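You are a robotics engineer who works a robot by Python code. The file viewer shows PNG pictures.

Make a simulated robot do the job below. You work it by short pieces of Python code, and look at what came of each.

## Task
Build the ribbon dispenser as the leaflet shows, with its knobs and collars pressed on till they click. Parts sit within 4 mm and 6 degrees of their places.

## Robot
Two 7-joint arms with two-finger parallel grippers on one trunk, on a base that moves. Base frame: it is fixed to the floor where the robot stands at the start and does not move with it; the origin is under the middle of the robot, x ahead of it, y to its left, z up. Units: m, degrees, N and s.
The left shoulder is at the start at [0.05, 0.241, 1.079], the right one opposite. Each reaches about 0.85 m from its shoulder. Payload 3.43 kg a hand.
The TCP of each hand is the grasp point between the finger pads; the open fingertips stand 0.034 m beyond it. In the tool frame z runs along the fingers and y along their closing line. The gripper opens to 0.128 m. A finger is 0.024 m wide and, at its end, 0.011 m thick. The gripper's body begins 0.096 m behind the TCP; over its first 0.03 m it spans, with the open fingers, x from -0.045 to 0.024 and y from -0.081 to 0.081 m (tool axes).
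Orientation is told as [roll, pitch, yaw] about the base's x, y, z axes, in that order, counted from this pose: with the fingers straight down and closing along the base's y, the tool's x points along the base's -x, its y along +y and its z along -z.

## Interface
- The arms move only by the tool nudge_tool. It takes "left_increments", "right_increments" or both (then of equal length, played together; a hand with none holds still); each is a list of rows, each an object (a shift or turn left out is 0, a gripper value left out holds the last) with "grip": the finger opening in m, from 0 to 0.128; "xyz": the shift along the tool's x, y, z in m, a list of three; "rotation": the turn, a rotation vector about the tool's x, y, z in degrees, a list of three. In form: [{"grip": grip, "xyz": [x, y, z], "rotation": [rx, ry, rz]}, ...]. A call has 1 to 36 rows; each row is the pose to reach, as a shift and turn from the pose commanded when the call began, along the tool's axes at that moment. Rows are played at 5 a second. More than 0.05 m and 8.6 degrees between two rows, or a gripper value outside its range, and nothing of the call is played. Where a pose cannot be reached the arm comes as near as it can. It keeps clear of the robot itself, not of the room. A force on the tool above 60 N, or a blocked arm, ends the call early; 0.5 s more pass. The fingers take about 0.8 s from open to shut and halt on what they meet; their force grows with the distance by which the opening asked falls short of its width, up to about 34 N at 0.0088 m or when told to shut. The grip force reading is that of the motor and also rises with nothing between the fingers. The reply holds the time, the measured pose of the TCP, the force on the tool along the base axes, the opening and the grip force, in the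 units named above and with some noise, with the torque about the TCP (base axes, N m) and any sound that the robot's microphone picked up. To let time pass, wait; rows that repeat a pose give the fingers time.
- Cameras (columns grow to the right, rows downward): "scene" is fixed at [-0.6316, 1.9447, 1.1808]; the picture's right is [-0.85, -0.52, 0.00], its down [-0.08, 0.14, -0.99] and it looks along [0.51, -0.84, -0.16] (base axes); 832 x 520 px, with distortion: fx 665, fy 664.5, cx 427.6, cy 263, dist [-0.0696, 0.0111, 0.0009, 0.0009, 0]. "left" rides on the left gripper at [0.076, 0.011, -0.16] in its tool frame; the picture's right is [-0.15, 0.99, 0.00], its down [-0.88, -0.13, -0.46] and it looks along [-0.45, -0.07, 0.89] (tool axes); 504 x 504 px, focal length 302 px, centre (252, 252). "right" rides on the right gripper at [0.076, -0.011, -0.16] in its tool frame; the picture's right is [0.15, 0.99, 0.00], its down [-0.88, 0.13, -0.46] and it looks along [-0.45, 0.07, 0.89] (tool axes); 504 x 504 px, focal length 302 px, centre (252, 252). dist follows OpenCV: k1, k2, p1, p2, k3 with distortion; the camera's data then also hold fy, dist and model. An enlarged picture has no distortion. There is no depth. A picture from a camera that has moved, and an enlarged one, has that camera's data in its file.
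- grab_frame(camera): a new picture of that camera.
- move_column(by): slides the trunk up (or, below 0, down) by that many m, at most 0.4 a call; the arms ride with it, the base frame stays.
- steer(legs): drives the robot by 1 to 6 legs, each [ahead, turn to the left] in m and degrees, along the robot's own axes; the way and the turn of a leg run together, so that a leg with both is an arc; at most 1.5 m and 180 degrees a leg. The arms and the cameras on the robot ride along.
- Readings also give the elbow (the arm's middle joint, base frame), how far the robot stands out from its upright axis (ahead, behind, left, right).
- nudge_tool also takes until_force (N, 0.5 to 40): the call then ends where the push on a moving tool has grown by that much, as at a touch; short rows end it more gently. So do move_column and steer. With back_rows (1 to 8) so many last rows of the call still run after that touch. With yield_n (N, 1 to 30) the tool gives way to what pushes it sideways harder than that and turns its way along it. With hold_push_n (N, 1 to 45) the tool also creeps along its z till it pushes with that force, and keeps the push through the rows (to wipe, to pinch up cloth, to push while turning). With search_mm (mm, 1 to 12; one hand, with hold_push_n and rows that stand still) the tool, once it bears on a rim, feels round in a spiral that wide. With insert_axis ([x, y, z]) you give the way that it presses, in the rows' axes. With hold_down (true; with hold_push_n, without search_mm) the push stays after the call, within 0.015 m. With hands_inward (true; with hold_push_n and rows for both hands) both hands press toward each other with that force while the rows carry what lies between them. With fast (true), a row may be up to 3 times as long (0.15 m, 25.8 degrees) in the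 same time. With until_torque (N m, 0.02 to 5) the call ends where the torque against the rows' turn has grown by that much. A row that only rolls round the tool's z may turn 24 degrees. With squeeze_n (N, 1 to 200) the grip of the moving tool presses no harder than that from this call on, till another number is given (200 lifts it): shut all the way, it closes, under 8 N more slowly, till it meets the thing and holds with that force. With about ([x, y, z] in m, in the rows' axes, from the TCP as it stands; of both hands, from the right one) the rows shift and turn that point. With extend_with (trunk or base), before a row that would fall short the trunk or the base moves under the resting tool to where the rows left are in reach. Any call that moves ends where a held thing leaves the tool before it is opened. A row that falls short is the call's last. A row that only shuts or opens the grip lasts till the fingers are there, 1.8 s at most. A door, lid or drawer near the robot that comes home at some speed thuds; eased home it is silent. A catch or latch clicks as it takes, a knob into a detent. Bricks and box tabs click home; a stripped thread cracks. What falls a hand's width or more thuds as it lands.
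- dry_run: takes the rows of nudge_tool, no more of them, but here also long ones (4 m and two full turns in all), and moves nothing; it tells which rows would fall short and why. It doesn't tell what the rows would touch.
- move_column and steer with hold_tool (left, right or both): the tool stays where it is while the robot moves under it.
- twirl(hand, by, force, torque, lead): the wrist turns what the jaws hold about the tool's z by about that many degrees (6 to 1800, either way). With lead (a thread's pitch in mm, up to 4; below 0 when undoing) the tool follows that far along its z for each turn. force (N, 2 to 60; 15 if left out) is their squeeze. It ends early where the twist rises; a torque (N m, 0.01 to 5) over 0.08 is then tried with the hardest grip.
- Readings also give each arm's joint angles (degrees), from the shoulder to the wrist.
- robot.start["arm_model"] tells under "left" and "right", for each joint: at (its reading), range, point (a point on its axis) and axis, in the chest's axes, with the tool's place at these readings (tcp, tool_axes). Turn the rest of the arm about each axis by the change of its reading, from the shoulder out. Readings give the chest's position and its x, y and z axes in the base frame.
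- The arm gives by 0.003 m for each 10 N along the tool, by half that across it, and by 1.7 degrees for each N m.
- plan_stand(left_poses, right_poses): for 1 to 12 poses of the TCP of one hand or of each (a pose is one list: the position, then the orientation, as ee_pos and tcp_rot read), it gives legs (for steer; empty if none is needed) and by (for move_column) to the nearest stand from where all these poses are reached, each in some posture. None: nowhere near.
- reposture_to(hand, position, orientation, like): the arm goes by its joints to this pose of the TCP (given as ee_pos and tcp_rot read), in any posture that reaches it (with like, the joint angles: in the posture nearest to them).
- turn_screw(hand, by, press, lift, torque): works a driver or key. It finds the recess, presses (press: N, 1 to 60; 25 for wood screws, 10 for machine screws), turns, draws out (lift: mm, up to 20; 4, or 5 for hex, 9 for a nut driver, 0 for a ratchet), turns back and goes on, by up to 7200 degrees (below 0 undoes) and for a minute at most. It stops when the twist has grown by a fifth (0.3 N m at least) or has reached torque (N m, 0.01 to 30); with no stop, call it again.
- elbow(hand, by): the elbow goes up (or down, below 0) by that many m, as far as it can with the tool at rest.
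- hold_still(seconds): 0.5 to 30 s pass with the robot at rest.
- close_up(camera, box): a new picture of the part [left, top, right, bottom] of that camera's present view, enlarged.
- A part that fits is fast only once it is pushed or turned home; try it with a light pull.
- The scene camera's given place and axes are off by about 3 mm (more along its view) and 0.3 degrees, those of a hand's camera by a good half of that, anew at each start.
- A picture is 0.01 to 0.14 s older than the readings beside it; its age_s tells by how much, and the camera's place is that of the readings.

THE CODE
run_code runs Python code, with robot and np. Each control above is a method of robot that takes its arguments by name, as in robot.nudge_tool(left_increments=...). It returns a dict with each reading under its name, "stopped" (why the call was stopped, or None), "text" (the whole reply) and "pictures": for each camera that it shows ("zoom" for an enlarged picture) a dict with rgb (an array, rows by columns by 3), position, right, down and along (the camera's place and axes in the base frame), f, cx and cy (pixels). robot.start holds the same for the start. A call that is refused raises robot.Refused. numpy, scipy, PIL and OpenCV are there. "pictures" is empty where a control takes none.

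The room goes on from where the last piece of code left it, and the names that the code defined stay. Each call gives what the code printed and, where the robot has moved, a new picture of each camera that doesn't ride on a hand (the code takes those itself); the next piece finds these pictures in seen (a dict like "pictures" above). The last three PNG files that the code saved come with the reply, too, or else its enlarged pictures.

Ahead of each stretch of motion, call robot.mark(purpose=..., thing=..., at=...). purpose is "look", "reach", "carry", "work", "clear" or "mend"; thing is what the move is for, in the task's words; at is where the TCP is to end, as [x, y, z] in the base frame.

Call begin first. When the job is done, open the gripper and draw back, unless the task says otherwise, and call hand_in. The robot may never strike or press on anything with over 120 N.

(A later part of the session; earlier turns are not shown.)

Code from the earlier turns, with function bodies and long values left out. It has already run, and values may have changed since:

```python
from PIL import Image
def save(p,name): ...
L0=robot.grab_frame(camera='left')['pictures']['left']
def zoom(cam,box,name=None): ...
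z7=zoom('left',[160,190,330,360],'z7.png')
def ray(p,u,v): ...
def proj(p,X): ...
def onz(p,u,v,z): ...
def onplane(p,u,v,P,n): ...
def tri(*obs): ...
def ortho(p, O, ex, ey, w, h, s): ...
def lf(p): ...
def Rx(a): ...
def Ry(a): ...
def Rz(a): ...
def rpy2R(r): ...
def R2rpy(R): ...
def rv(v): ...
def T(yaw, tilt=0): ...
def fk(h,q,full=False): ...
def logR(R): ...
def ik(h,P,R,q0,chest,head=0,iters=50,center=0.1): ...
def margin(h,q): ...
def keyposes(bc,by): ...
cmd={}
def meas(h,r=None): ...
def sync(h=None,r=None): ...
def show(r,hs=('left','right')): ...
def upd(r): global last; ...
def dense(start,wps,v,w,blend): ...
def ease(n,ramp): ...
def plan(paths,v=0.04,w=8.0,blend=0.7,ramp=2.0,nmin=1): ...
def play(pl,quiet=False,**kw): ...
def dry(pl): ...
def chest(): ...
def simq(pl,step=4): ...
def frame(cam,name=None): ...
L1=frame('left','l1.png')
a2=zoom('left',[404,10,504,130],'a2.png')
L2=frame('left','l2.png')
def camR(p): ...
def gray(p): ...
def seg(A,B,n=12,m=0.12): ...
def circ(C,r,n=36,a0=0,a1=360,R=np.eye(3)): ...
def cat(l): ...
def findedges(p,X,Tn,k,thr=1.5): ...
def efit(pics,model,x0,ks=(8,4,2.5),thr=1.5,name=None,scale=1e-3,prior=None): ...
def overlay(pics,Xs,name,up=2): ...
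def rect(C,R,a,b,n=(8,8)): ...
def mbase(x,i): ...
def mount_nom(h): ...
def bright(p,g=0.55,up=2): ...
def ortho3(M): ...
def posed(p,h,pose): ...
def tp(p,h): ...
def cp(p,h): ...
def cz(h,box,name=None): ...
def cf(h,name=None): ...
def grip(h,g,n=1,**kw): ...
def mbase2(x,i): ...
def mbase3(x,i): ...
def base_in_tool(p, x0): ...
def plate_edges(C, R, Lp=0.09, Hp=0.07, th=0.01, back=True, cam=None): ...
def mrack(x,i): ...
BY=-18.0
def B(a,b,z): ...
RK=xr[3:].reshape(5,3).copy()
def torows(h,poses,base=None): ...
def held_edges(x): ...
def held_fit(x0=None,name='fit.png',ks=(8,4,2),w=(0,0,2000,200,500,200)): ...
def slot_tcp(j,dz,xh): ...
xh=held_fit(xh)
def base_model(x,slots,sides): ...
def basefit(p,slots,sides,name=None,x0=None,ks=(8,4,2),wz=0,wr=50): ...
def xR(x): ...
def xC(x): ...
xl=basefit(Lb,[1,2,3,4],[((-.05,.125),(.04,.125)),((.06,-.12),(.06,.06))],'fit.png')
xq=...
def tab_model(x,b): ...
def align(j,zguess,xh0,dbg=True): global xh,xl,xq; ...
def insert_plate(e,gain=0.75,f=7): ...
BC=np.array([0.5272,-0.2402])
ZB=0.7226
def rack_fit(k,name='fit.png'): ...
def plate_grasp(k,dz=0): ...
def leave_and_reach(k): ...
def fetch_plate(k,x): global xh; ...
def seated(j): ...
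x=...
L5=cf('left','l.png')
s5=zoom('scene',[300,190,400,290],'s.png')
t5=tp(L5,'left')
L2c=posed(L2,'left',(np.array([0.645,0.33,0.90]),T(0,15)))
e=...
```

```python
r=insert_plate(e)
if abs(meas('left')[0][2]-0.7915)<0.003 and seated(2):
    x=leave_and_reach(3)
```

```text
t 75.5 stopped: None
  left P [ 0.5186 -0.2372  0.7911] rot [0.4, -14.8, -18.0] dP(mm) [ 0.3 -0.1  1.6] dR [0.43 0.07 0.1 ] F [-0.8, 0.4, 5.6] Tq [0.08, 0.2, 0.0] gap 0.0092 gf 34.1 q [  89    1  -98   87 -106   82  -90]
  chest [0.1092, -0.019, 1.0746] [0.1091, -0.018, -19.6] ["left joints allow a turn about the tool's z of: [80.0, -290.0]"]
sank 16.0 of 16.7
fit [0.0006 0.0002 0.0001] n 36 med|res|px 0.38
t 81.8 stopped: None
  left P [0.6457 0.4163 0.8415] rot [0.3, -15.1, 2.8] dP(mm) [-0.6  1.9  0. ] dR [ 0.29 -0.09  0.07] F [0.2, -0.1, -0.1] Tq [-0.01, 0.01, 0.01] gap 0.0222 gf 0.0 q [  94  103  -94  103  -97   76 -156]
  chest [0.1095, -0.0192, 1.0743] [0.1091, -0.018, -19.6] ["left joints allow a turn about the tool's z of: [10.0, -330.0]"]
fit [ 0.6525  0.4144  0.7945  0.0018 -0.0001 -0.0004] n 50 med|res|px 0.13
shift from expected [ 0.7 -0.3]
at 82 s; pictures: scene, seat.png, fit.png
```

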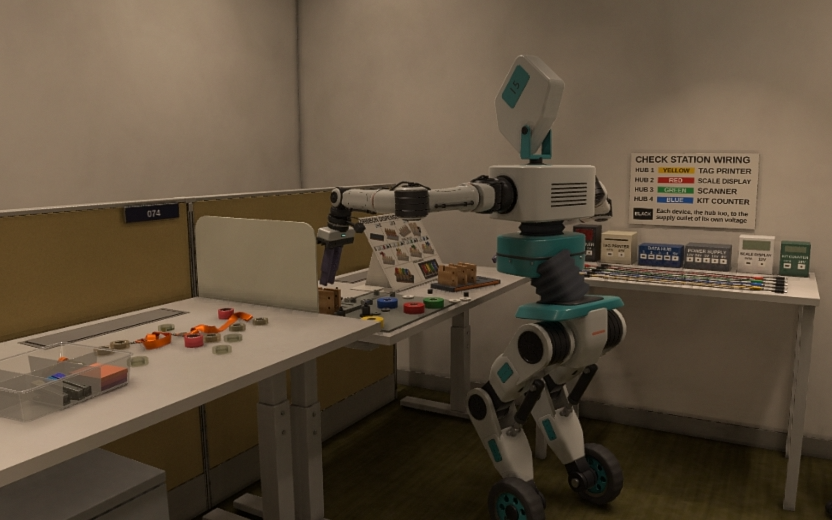

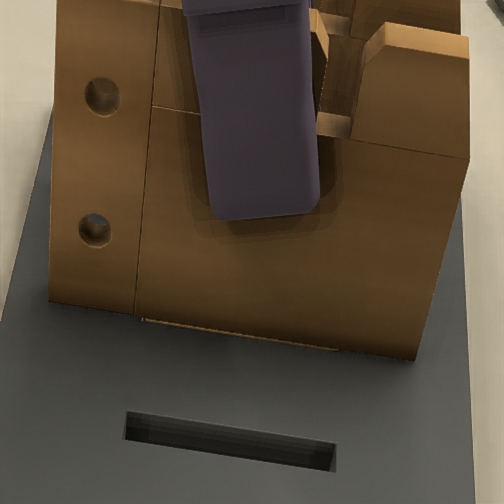

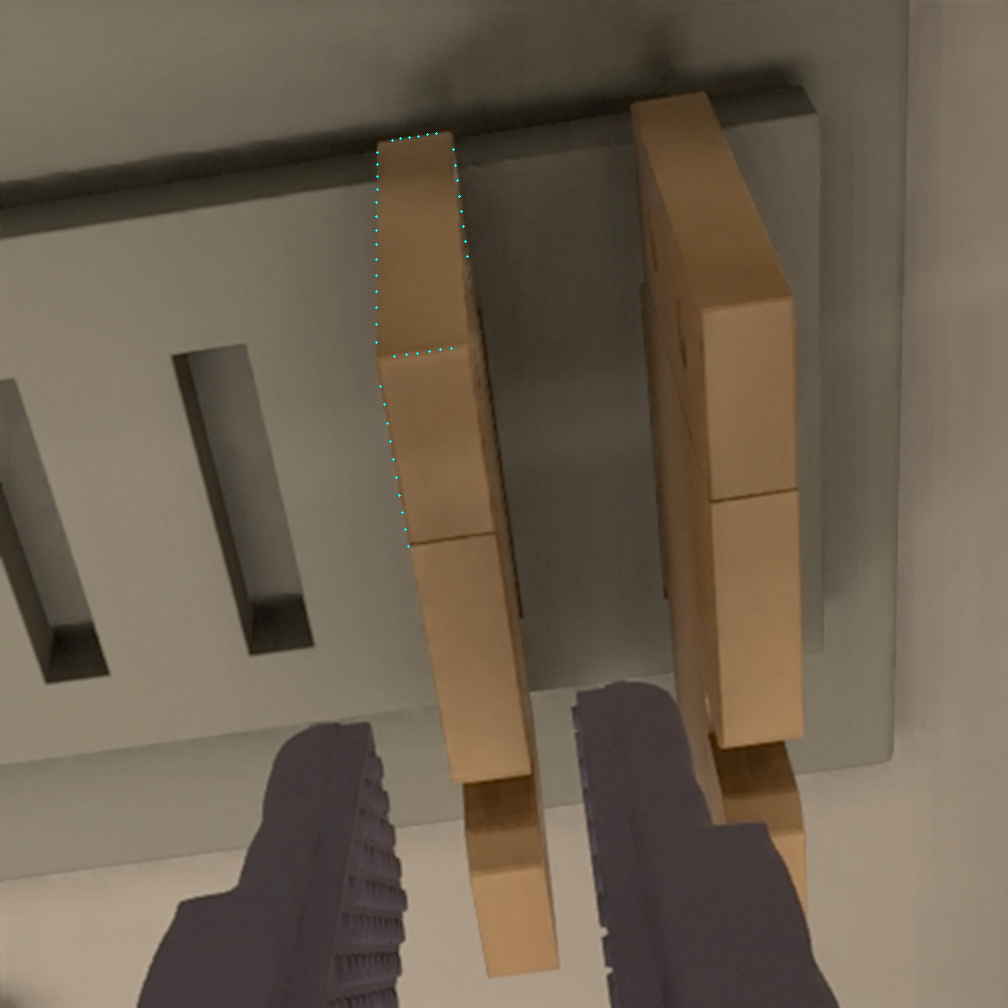

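```python
def align(j,zguess,xh0,dbg=True):
    global xl,xq,xh
    bj=0.096-0.048*j
    xh=held_fit(xh0,name=None,ks=(5,3,2))
    Lb=cz('left',[100,60,330,290])
    sides=[((.06,-.123),(.06,max(bj-0.04,-0.12))),((-.057,-.125),(.03 if j==4 else .057,-.125)),((-.06,-.1245),(-.06,-.117))]
    xl=basefit(Lb,list(range(j+1,5)),sides,'fit.png' if dbg else None,x0=[BC[0],BC[1],BY/1000,ZB,0,0],wz=1000,wr=2000,ks=(6,3,2))
    P,R=cmd['left'];Rp=R@T(0,15).T;Cp=P+Rp@xh[:3];Rpl=Rp@Rz(xh[3]*1000)@Ry(xh[4]*1000)@Rx(xh[5]*1000)
    tabL=xR(xl).T@(Cp+Rpl@[0.0046,0,-0.081]-xC(xl));rot=np.degrees(logR(xR(xl).T@Rpl))
    Rb2=cz('right',[170,10,350,190])
    xq=basefit(Rb2,list(range(j+1,5)),[((-.06,.05),(-.06,-.12)),((.06,-.12),(.06,-.02)),((-.055,-.125),(.055,-.125))],x0=np.r_[xq[:4],0,0],ks=(4,2),wr=1000,wz=500)
    u,v=proj(Rb2,xC(xq)+xR(xq)@[0,bj,0.018]);u=170+u*180/504;v=10+v*180/504;w_=46+4*j
    p=cz('right',[u-w_,max(v-w_,0),u+w_,max(v-w_,0)+2*w_])
    xt=efit([p],lambda x,i:tab_model(x,tabL[1]-0.005),[tabL[0],tabL[2]+0.011,0],ks=(10,5,2),name='fit2.png' if dbg else None)
    print('left cam: tab bottom a,db,z',np.round((tabL-[0,bj,0])*1000,2),'rot',np.round(rot,2),'| right cam: a',round(xt[0]*1000,2),'tab bottom z',round(xt[1]*1000-11,2),'pitch',round(xt[2]*1000,2))
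    return np.array([xt[0],tabL[1]-bj,xt[1]-0.011]),rot
RK[3,2]=0.0025
if fetch_plate(3,x):
    e,rot=align(3,None,xh)
```

```text
fit [ 0.0054  0.0009  0.001  -0.0001 -0.0001 -0.0004] n 49 med|res|px 0.11
t 84.2 stopped: None
  left P [0.6475 0.4149 0.7942] rot [0.2, -15.0, 2.4] dP(mm) [0.5 0.8 0.7] dR [ 0.19  0.01 -0.05] F [1.3, 0.0, -0.3] Tq [-0.01, -0.04, 0.02] gap 0.0094 gf 34.4 q [  93  102 -102  102  -99   68 -156]
  chest [0.1095, -0.0192, 1.0743] [0.1091, -0.018, -19.6] ["left joints allow a turn about the tool's z of: [10.0, -320.0]"]
fit [ 0.0054 -0.0002  0.001  -0.0001 -0.     -0.0002] n 50 med|res|px 0.1
t 90.3 stopped: None
  left P [ 0.5031 -0.2821  0.8072] rot [-0.1, -14.8, -18.0] dP(mm) [ 0.2  0.7 -0.9] dR [-0.03  0.22 -0.03] F [0.8, -2.2, -0.5] Tq [0.02, 0.01, -0.01] gap 0.0094 gf 34.0 q [  91   -8  -98   78 -102   82  -91]
  chest [0.1079, -0.0194, 1.0722] [0.1091, -0.018, -19.6] ["left joints allow a turn about the tool's z of: [80.0, -280.0]"]
fit [ 0.0051 -0.0001  0.001   0.     -0.0003 -0.0001] n 50 med|res|px 0.06
fit [ 0.5285 -0.2402 -0.018   0.7224 -0.     -0.0001] n 72 med|res|px 0.12
fit [ 0.5231 -0.236  -0.0174  0.7236 -0.0001  0.0001] n 74 med|res|px 0.08
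fit [-0.0006  0.0167  0.0005] n 46 med|res|px 0.55
left cam: tab bottom a,db,z [-1.06 -0.64  5.75] rot [-0.13 -0.23  0.06] | right cam: a -0.63 tab bottom z 5.67 pitch 0.52
at 90 s; pictures: scene, fit.png, fit2.png
```

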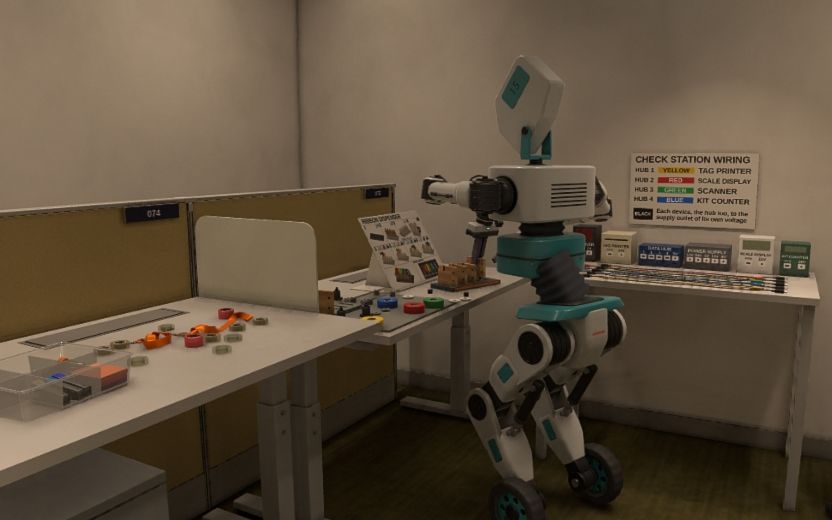

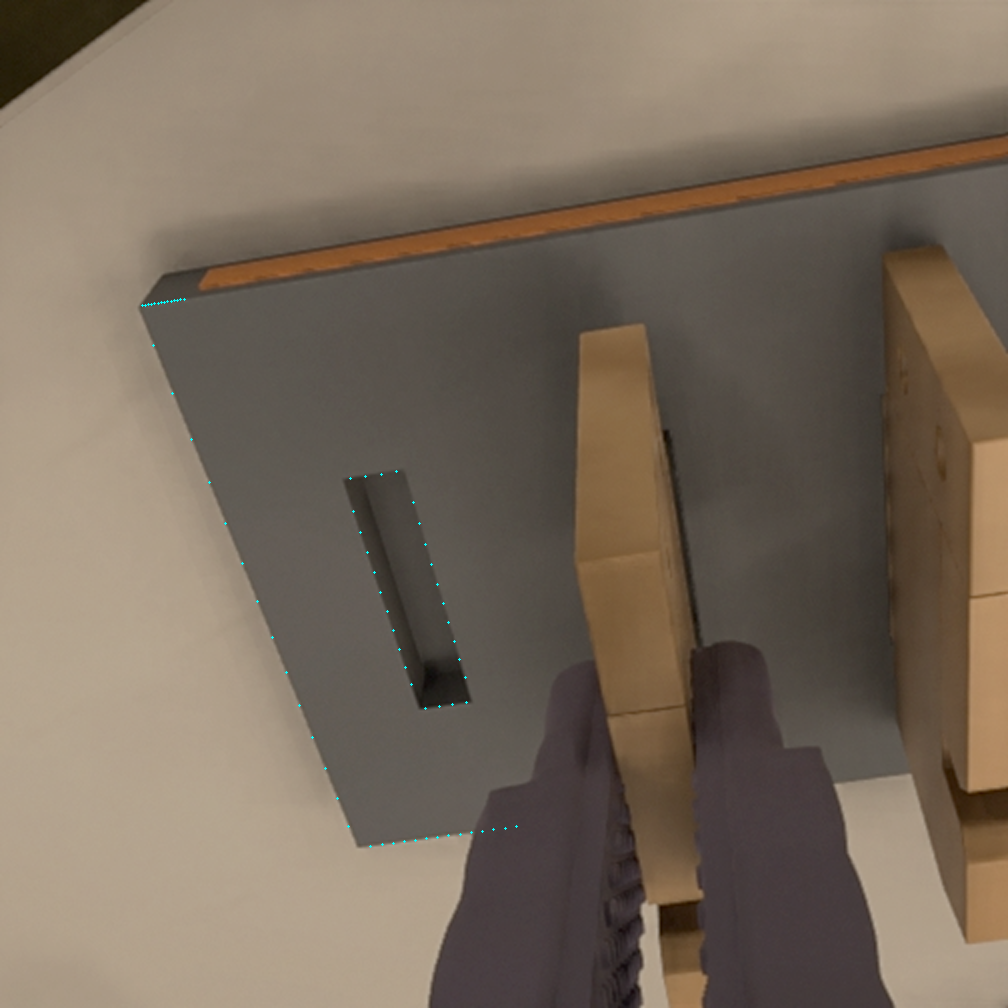

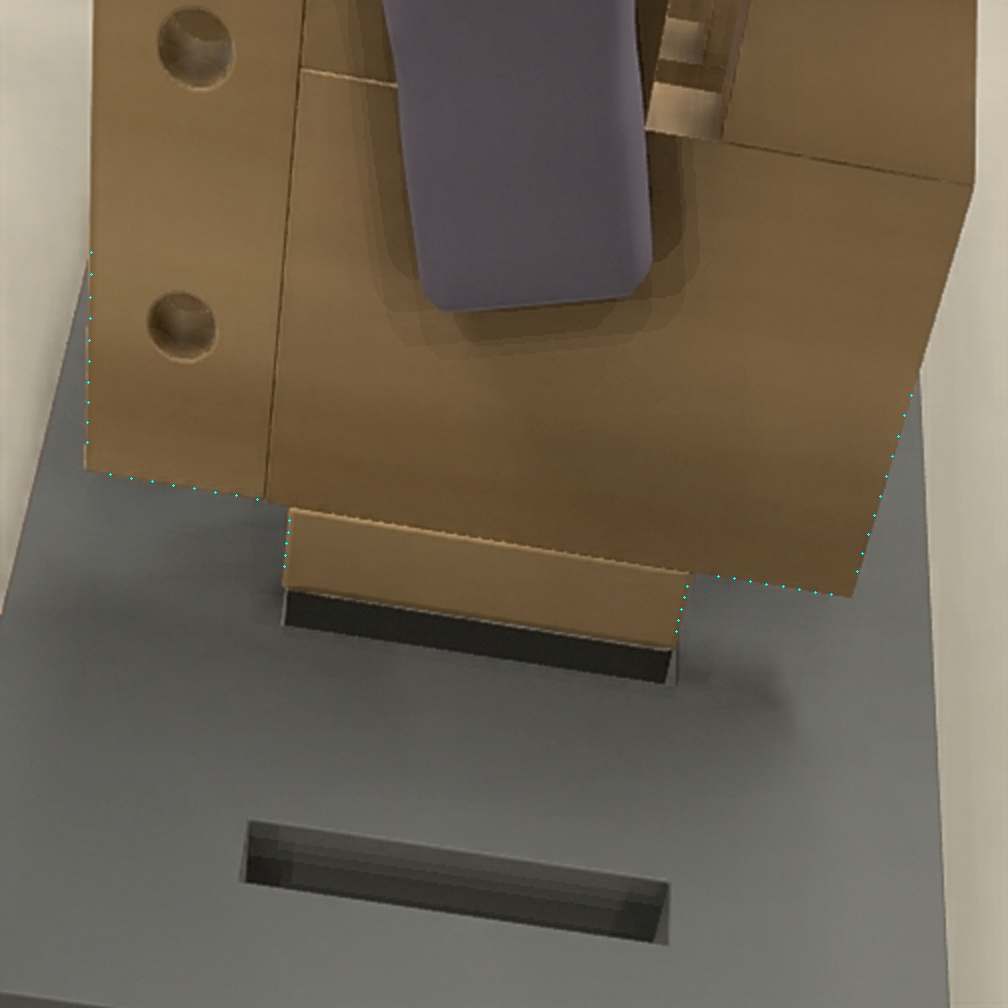

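```python
def leave_and_reach(k):
    P,R=cmd['left']
    robot.mark(purpose='clear',thing='plate',at=[float(x) for x in P+[0,0,0.05]])
    grip('left',0.022,quiet=True)
    Pg,Rg_=plate_grasp(k,0.047)
    robot.mark(purpose='reach',thing=f'plate {k+1}',at=[float(x) for x in plate_grasp(k)[0]])
    r=play(plan({'left':[(P+[0,0,0.035],R,None,0.02),(P+[0.002,0.006,0.07],R,None,0.03),(Pg+[-0.005,-0.04,0.018],Rg_),(Pg,Rg_,None,0.013)]}))
    x=rack_fit(k);print('shift from expected',np.round((x[:2]-RK[k,:2])*1000,1))
    return x
RK[4,2]=0.0026
r=insert_plate(e)
if abs(meas('left')[0][2]-0.7915)<0.003 and seated(3):
    x=leave_and_reach(4)
    s5=zoom('scene',[280,180,380,300],'s.png')
```

```text
t 92.0 stopped: None
  left P [ 0.5023 -0.2816  0.7907] rot [-0.1, -15.0, -18.0] dP(mm) [-1.2  0.9  1.3] dR [-0.09  0.03 -0.03] F [-0.2, -0.2, 7.3] Tq [-0.02, -0.14, -0.04] gap 0.0094 gf 34.2 q [  90   -8 -100   77 -103   80  -90]
  chest [0.1074, -0.0191, 1.0724] [0.1091, -0.018, -19.6] ["left joints allow a turn about the tool's z of: [80.0, -280.0]"]
sank 16.5 of 16.7
fit [-0.0002  0.0004  0.0006] n 36 med|res|px 0.28
t 98.7 stopped: None
  left P [0.6452 0.451  0.841 ] rot [0.1, -15.0, 2.5] dP(mm) [ 0.5  2.8 -0.5] dR [ 0.1   0.   -0.07] F [0.0, 0.1, -0.4] Tq [-0.01, 0.01, 0.0] gap 0.0223 gf 0.0 q [  99  104  -97   98  -96   77 -164]
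  chest [0.108, -0.0194, 1.0724] [0.1091, -0.018, -19.6] ["left joints allow a turn about the tool's z of: [0.0, -330.0]"]
fit [ 0.6502  0.4482  0.7945  0.0021 -0.0002 -0.0001] n 50 med|res|px 0.18
shift from expected [ 0.  -0.3]
at 99 s; pictures: scene, seat.png, fit.png, s.png
```

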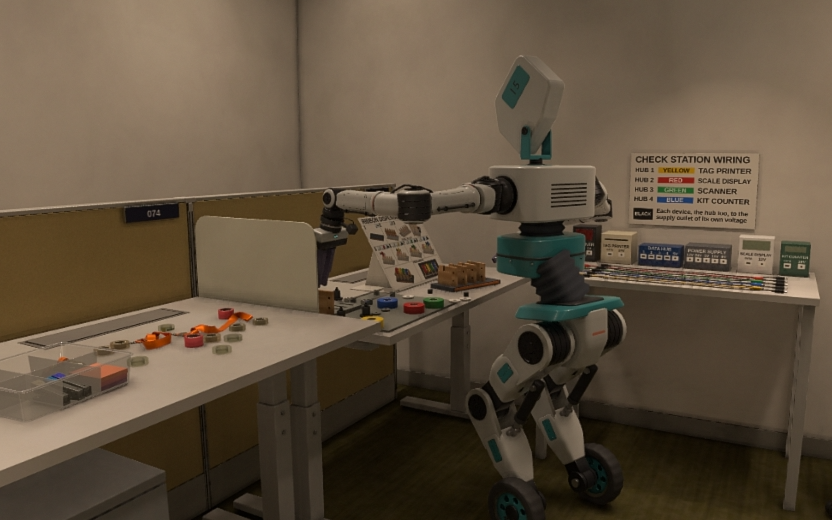

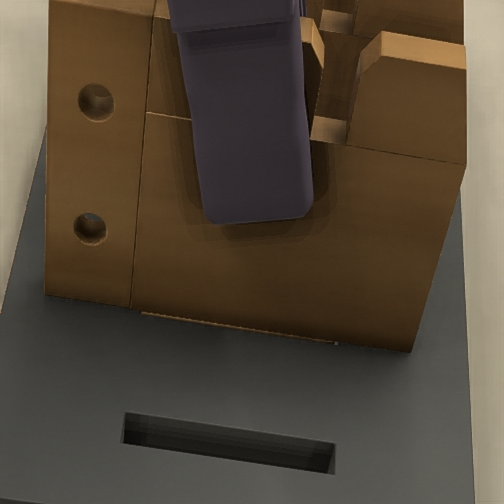

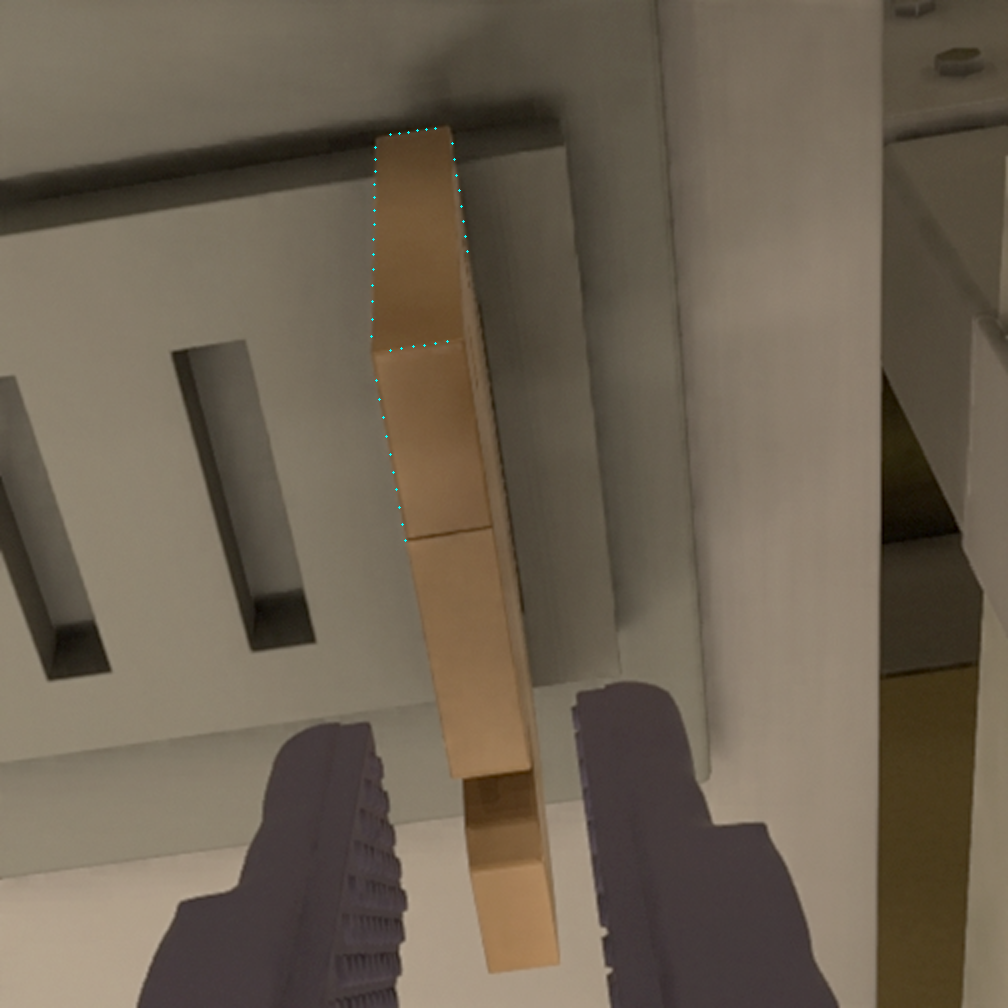

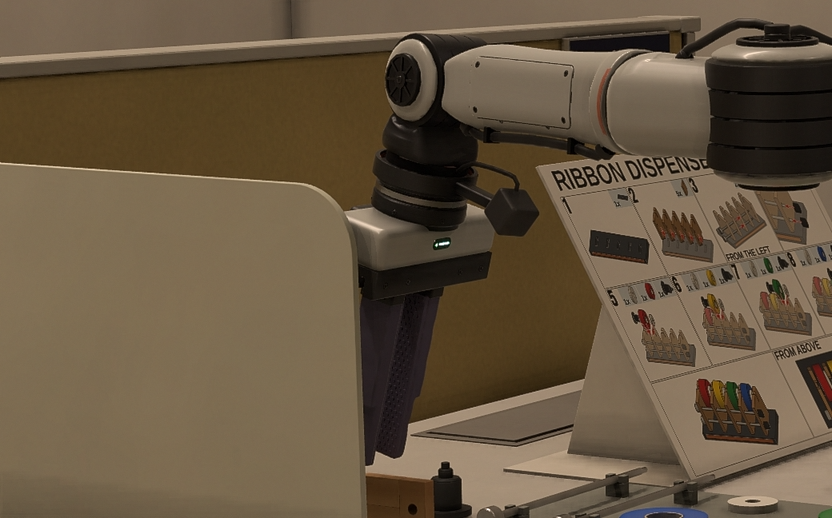

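```python
Pg,Rg_=plate_grasp(4,-0.001);Pt=B(-0.01,-0.096,0.79);Rt=T(BY,15)
r=dry(plan({'left':[(Pg,Rg_),(Pg+[0,-0.02,0.075],Rg_),(np.r_[B(-0.01,0.16,0)[:2],0.897],Rt),(np.r_[Pt[:2],0.897],Rt),(Pt,Rt)]}))
if 'every row is in reach' in r['text'] and fetch_plate(4,x):
    e,rot=align(4,None,xh)
```

```text
28 rows; every row is in reach
fit [ 0.0061  0.0004  0.001  -0.0002  0.0001 -0.0002] n 49 med|res|px 0.08
t 101.1 stopped: None
  left P [0.6457 0.4501 0.7929] rot [0.2, -15.1, 2.5] dP(mm) [ 1.   2.2 -0.6] dR [ 0.2  -0.09 -0.05] F [0.2, -1.1, -0.3] Tq [0.04, 0.01, -0.01] gap 0.0095 gf 33.9 q [  99  104 -106   97  -98   68 -163]
  chest [0.1079, -0.0194, 1.0726] [0.1091, -0.018, -19.6] ["left joints allow a turn about the tool's z of: [10.0, -330.0]"]
fit [ 0.0061 -0.0004  0.001  -0.0003  0.0001  0.    ] n 50 med|res|px 0.11
t 107.7 stopped: None
  left P [ 0.4882 -0.3261  0.8047] rot [0.1, -14.9, -18.1] dP(mm) [ 0.9  2.1 -3.4] dR [ 0.12  0.07 -0.07] F [0.4, 0.2, -0.7] Tq [0.03, 0.0, 0.01] gap 0.0095 gf 34.0 q [  92  -18 -100   65  -99   80  -94]
  chest [0.1088, -0.0179, 1.0703] [0.1091, -0.018, -19.6] ["left joints allow a turn about the tool's z of: [70.0, -270.0]"]
fit [ 0.0058 -0.0001  0.001   0.     -0.0002 -0.0002] n 50 med|res|px 0.07
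fit [ 0.5276 -0.2409 -0.0178  0.7226 -0.     -0.    ] n 34 med|res|px 0.03
fit [ 0.5231 -0.2359 -0.0174  0.7238  0.     -0.    ] n 40 med|res|px 0.05
fit [-0.0005  0.0164  0.0007] n 46 med|res|px 0.63
left cam: tab bottom a,db,z [-0.89  0.14  5.52] rot [-0.18 -0.19 -0.13] | right cam: a -0.47 tab bottom z 5.42 pitch 0.65
at 108 s; pictures: scene, fit.png, fit2.png
```

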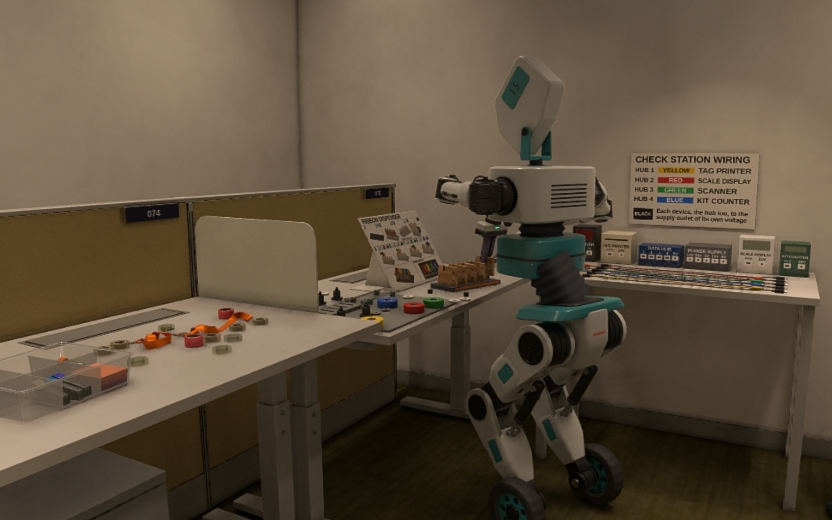

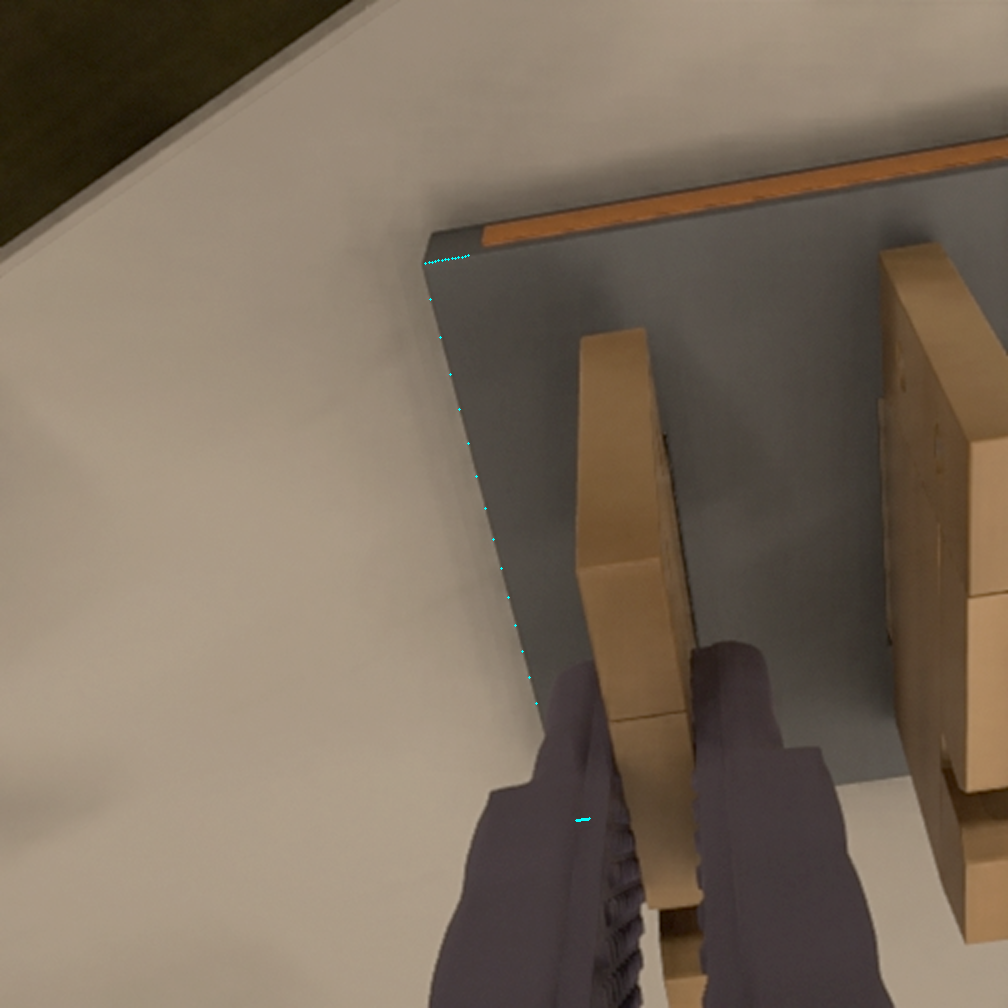

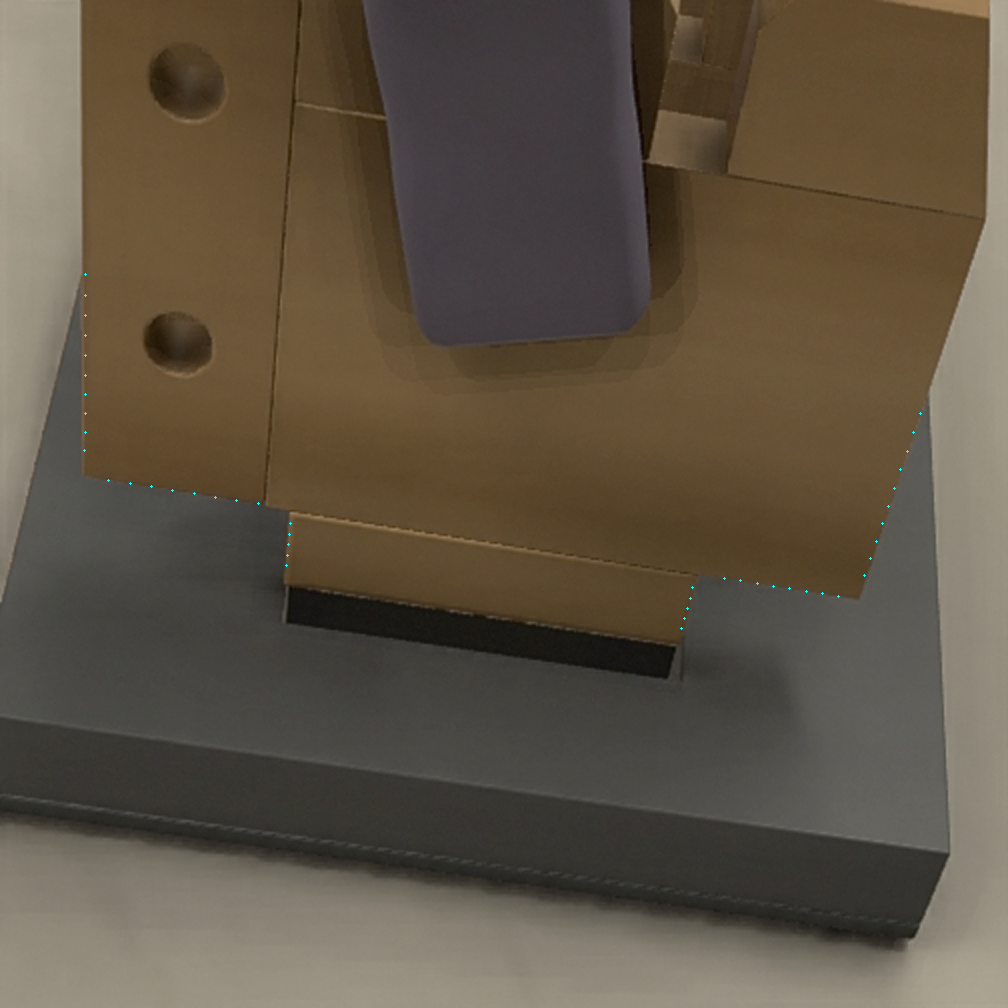

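```python
r=insert_plate(e)
print(seated(4))
def cyl_sil(A,Bp,r,cam,n=20,m=0.05):
    A=np.array(A,float);Bp=np.array(Bp,float);d=(Bp-A)/np.linalg.norm(Bp-A);w=np.array(cam)-A;w-=d*(w@d);D=np.linalg.norm(w);w/=D;s=np.cross(d,w)
    c=r/D;o=[r*(c*w+sg*np.sqrt(1-c*c)*s) for sg in (-1,1)]
    return cat([seg(A+k,Bp+k,n,m) for k in o])
for nm,obs in [('headA',[(L2c,181,128),(L5,112,152),(z7,430,192),(a2,203,262)]),('headB',[(L2c,200,185),(L5,142,214),(z7,442,288),(a2,258,462)]),('tipB',[(L2c,28,219),(z7,85,345),(L1,301,197)])]:
    print(nm,tri(*obs))
for z in (0.7275,):
    print(onz(z7,53,255,z),onz(z7,85,345,z),onz(z7,419,194,z),onz(z7,441,190,z),onz(z7,431,290,z),onz(z7,453,286,z),onz(z7,365,202,z),onz(z7,125,242,z))
```

```text
t 109.5 stopped: None
  left P [ 0.4877 -0.3271  0.7909] rot [0.1, -15.1, -18.1] dP(mm) [0.1 1.3 1.2] dR [ 0.06 -0.13 -0.07] F [0.3, -1.1, 5.7] Tq [0.0, -0.03, 0.01] gap 0.0095 gf 34.3 q [  89  -18 -100   64 -102   80  -94]
  chest [0.1076, -0.0186, 1.0692] [0.1091, -0.018, -19.6] ["left joints allow a turn about the tool's z of: [30.0, -210.0]"]
sank 13.8 of 16.4
fit [0.0002 0.0001 0.0005] n 36 med|res|px 0.36
True
headA (array([0.6289, 0.2683, 0.7277]), [0.8, 0.9, 1.4, 0.8])
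headB (array([0.6934, 0.2711, 0.7271]), [1.2, 1.3, 1.7, 0.5])
tipB (array([0.7001, 0.0573, 0.7314]), [2.2, 1.7, 2.8])
[0.6391 0.0517 0.7275] [0.7044 0.0544 0.7275] [0.6304 0.2633 0.7275] [0.6297 0.2755 0.7275] [0.6953 0.2655 0.7275] [0.6944 0.2785 0.7275] [0.631  0.233  0.7275] [0.6367 0.0947 0.7275]
at 110 s; pictures: scene, seat.png
```

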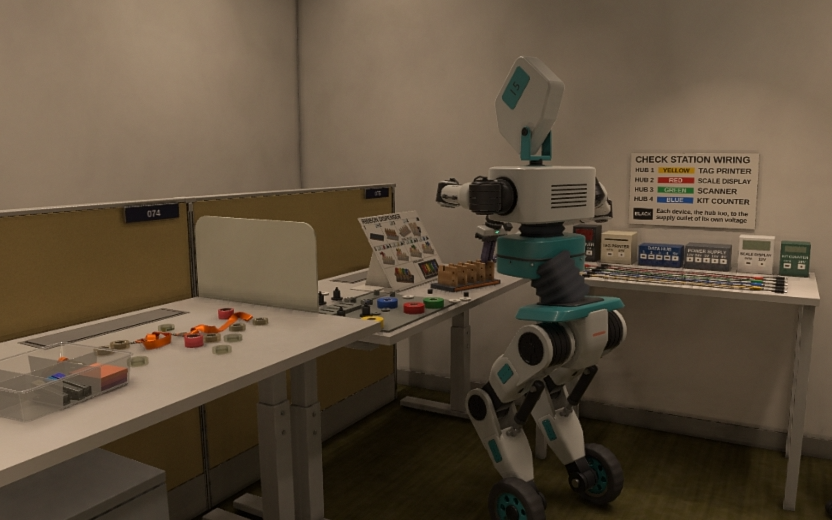

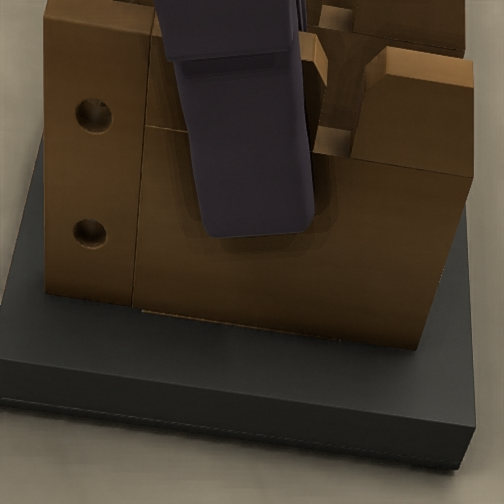

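```python
ROD={'A':(np.array([0.6304,0.2633,0.7275]),-87.65),'B':(np.array([0.6953,0.2655,0.7275]),-87.55)}
def rod_grasp(H,az,dz=0):
    d=np.array([np.cos(np.radians(az)),np.sin(np.radians(az)),0]);R=T(az+180,-40)
    return H+0.07*d-0.026*R[:,2]+[0,0,dz],R
P,R=cmd['left']
robot.mark(purpose='clear',thing='plate',at=[float(v) for v in P+[0,0,0.05]])
grip('left',0.022,quiet=True)
Pg,Rg_=rod_grasp(*ROD['A'],0.035)
pl=plan({'left':[(P+[0,0,0.035],R,None,0.02),(P+[0.004,0.012,0.07],R,None,0.03),([0.56,-0.08,0.86],T(25,0)),(Pg+[-0.005,-0.02,0.03],T(88,-37),0.026),(Pg,Rg_,None,0.02)]})
r=dry(pl)
if 'every row is in reach' in r['text']:
    robot.mark(purpose='reach',thing='first rod',at=[float(v) for v in rod_grasp(*ROD['A'])[0]])
    r=play(pl)
    L6=cf('left','l.png');L6z=cz('left',[130,0,390,260],'lz.png')
    R6=cz('right',[170,0,350,180],'r.png')
```

```text
22 rows; every row is in reach
t 115.6 stopped: None
  left P [0.6321 0.2119 0.7817] rot [0.0, 39.8, 92.3] dP(mm) [-0.5  1.8 -0.7] dR [ 0.2   0.01 -0.05] F [0.0, 0.5, -0.3] Tq [-0.01, 0.02, 0.03] gap 0.0263 gf 0.1 q [ 68  89 -87  96 -50  57 -80]
  chest [0.1078, -0.0188, 1.0692] [0.1091, -0.018, -19.6] ["left joints allow a turn about the tool's z of: [90.0, -250.0]"]
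at 116 s; pictures: scene, l.png, lz.png, r.png
```

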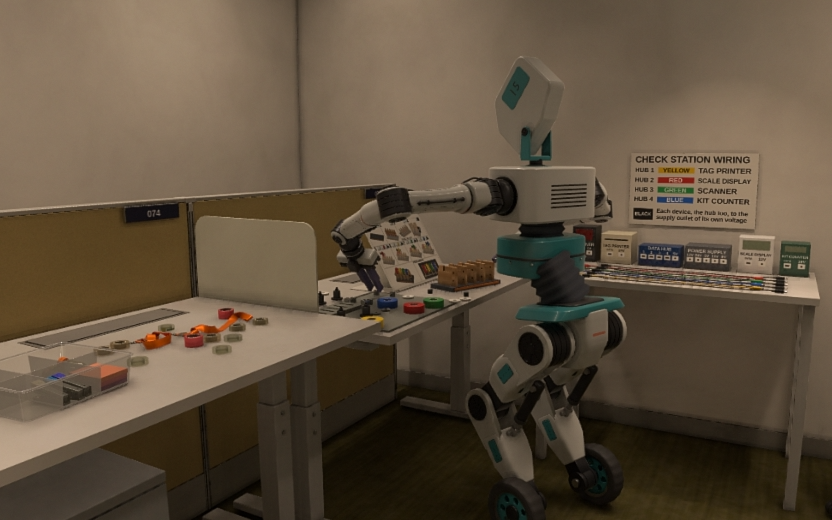

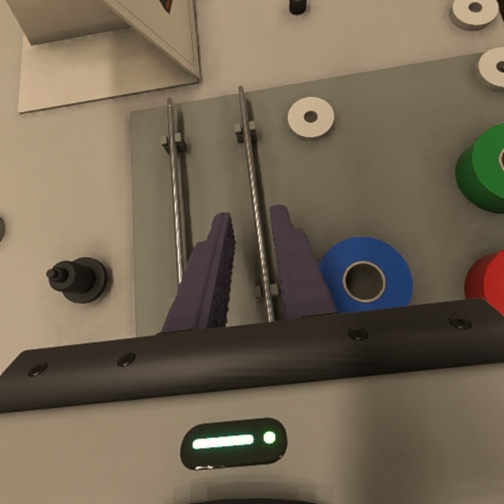

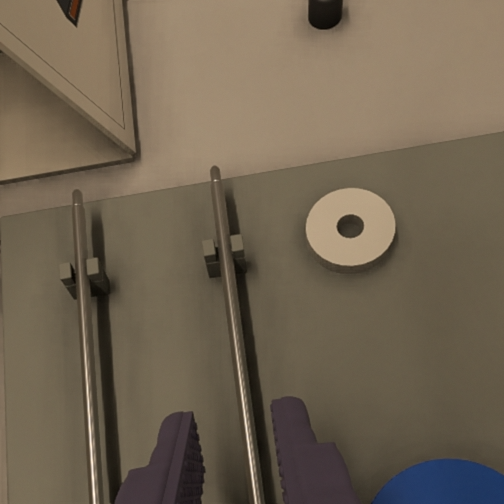

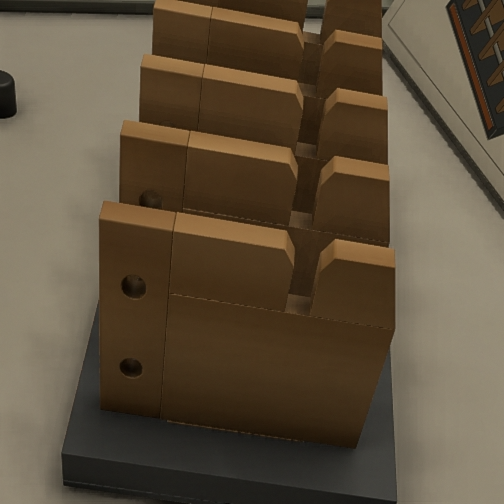

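```python
t1=cz('left',[200,65,284,149]);t2=cz('left',[35,240,119,324]);t3=cz('left',[270,75,354,159])
Image.fromarray(np.hstack([bright(t1,0.7,1),bright(t2,0.55,1),bright(t3,0.9,1)])).save('t.png')
print('tipA',tri((L6z,215,167),(z7,52,255),(L1,281,161)),'tipB',tri((L6z,77,190),(z7,84,345),(L2c,28,219)))
def face(p,u,v,b): return xR(xq).T@(onplane(p,u,v,xC(xq)+xR(xq)@[0,b,0],xR(xq)[:,1])-xC(xq))*1000
for nm,(u,v) in dict(h_up=(133,286),h_lo=(131,367),fb=(101,409),ft=(99,224),n0=(285,311),n1=(310,315),n2=(292,266),n3=(317,271),c0=(285,248),c1=(330,255),bt=(395,267),bb=(357,447)).items():
    print(nm,face(R6,u,v,-0.101))
def rodfit(p,H,az,s0,s1,name=None,ks=(10,4,2),r=0.003):
    def m(x,i):
        d=np.array([np.cos(np.radians(x[1]*1000)),np.sin(np.radians(x[1]*1000)),0]);A=np.array([x[0],H[1],H[2]])
        return cyl_sil(A+s0*d,A+s1*d,x[2],p['position'],40)
    return efit([p],m,[H[0],az/1000,r],ks=ks,name=name)
pA=cz('left',[170,80,350,260])
xa=rodfit(pA,*ROD['A'],0.05,0.2,'fit.png')
```

```text
tipA (array([0.6361, 0.0535, 0.7319]), [0.5, 0.7, 0.2]) tipB (array([0.7018, 0.0555, 0.73  ]), [1.7, 0.8, 1.8])
h_up [ -39.0837 -101.       50.5725]
h_lo [ -38.9882 -101.       20.6488]
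fb [ -49.4075 -101.        0.8228]
ft [ -49.5753 -101.       68.4291]
n0 [   9.3018 -101.       50.2193]
n1 [  17.3841 -101.       50.1985]
n2 [   8.7201 -101.       65.1773]
n3 [  16.4811 -101.       64.8793]
c0 [   5.6372 -101.       70.2922]
c1 [  19.2345 -101.       70.392 ]
bt [  39.2154 -101.       69.9691]
bb [  45.4582 -101.        0.6309]
fit [ 0.6291 -0.0874  0.001 ] n 77 med|res|px 0.07
at 116 s; pictures: t.png, fit.png
```

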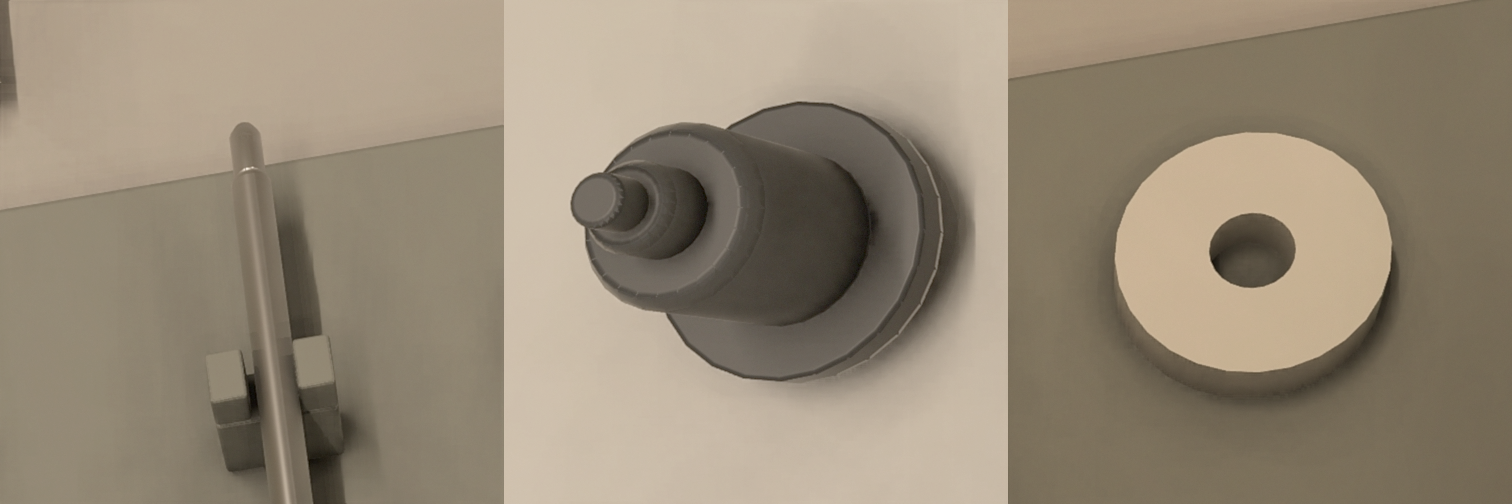

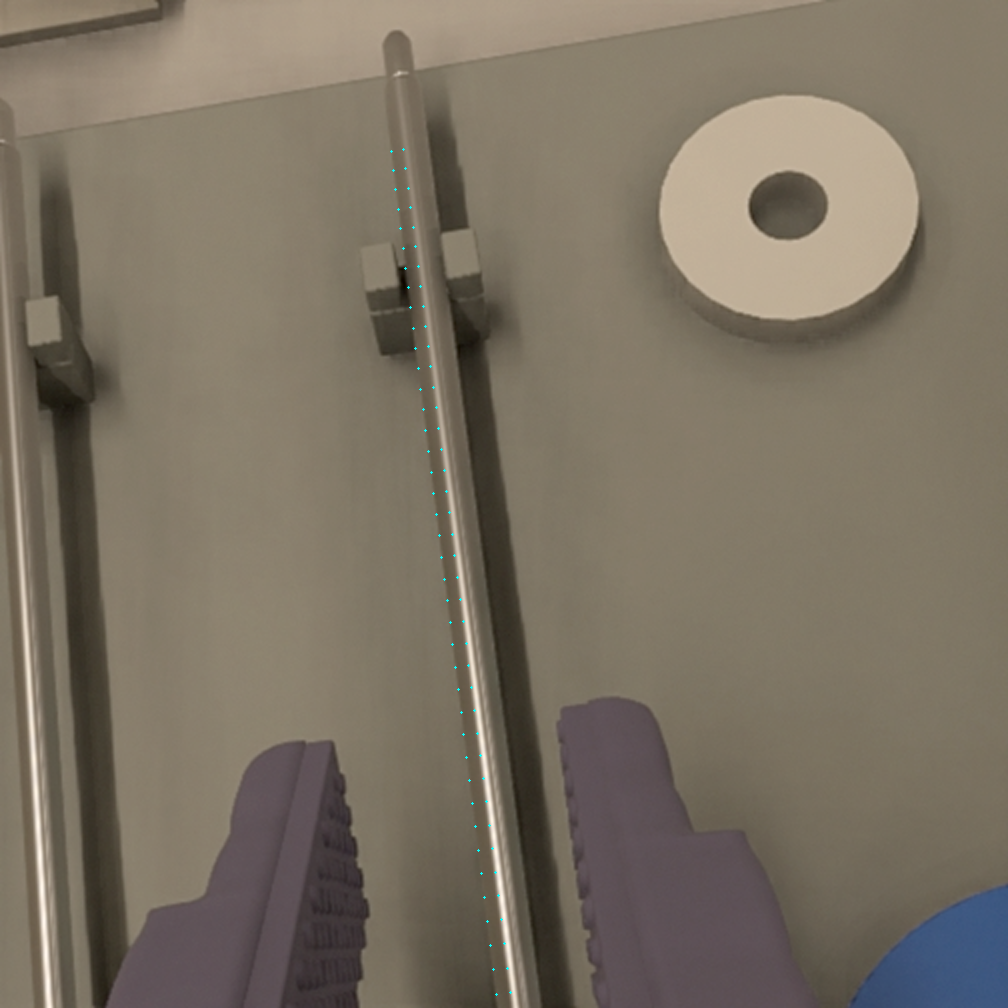

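```python
ROD['A']=(np.array([0.6271,0.2640,0.7285]),-87.45)
Pg,Rg_=rod_grasp(*ROD['A'])
robot.mark(purpose='reach',thing='first rod',at=[float(v) for v in Pg])
r=play(plan({'left':[(Pg+[0,0,0.022],Rg_),(Pg,Rg_)]},v=0.012))
g1=cz('left',[170,30,350,210]);g1t=cz('left',[197,20,281,104])
def rodline(p,H,az,s0=0.08,s1=0.21):
    d=np.array([np.cos(np.radians(az)),np.sin(np.radians(az)),0])
    return cyl_sil(H+s0*d,H+s1*d,0.003,p['position'],30,0)[0]
overlay([g1,g1t],[rodline(g1,*ROD['A'])]*2,'fit.png',up=2)
```

```text
t 116.9 stopped: None
  left P [0.63   0.2131 0.7468] rot [0.0, 39.8, 92.2] dP(mm) [ 0.5  2.3 -1.6] dR [ 0.2   0.01 -0.35] F [1.1, 0.7, -2.0] Tq [0.02, 0.0, 0.02] gap 0.0263 gf 0.1 q [ 64  87 -89  94 -48  53 -85]
  chest [0.1078, -0.0188, 1.0692] [0.1091, -0.018, -19.6] ["left joints allow a turn about the tool's z of: [80.0, -250.0]"]
at 117 s; pictures: scene
```

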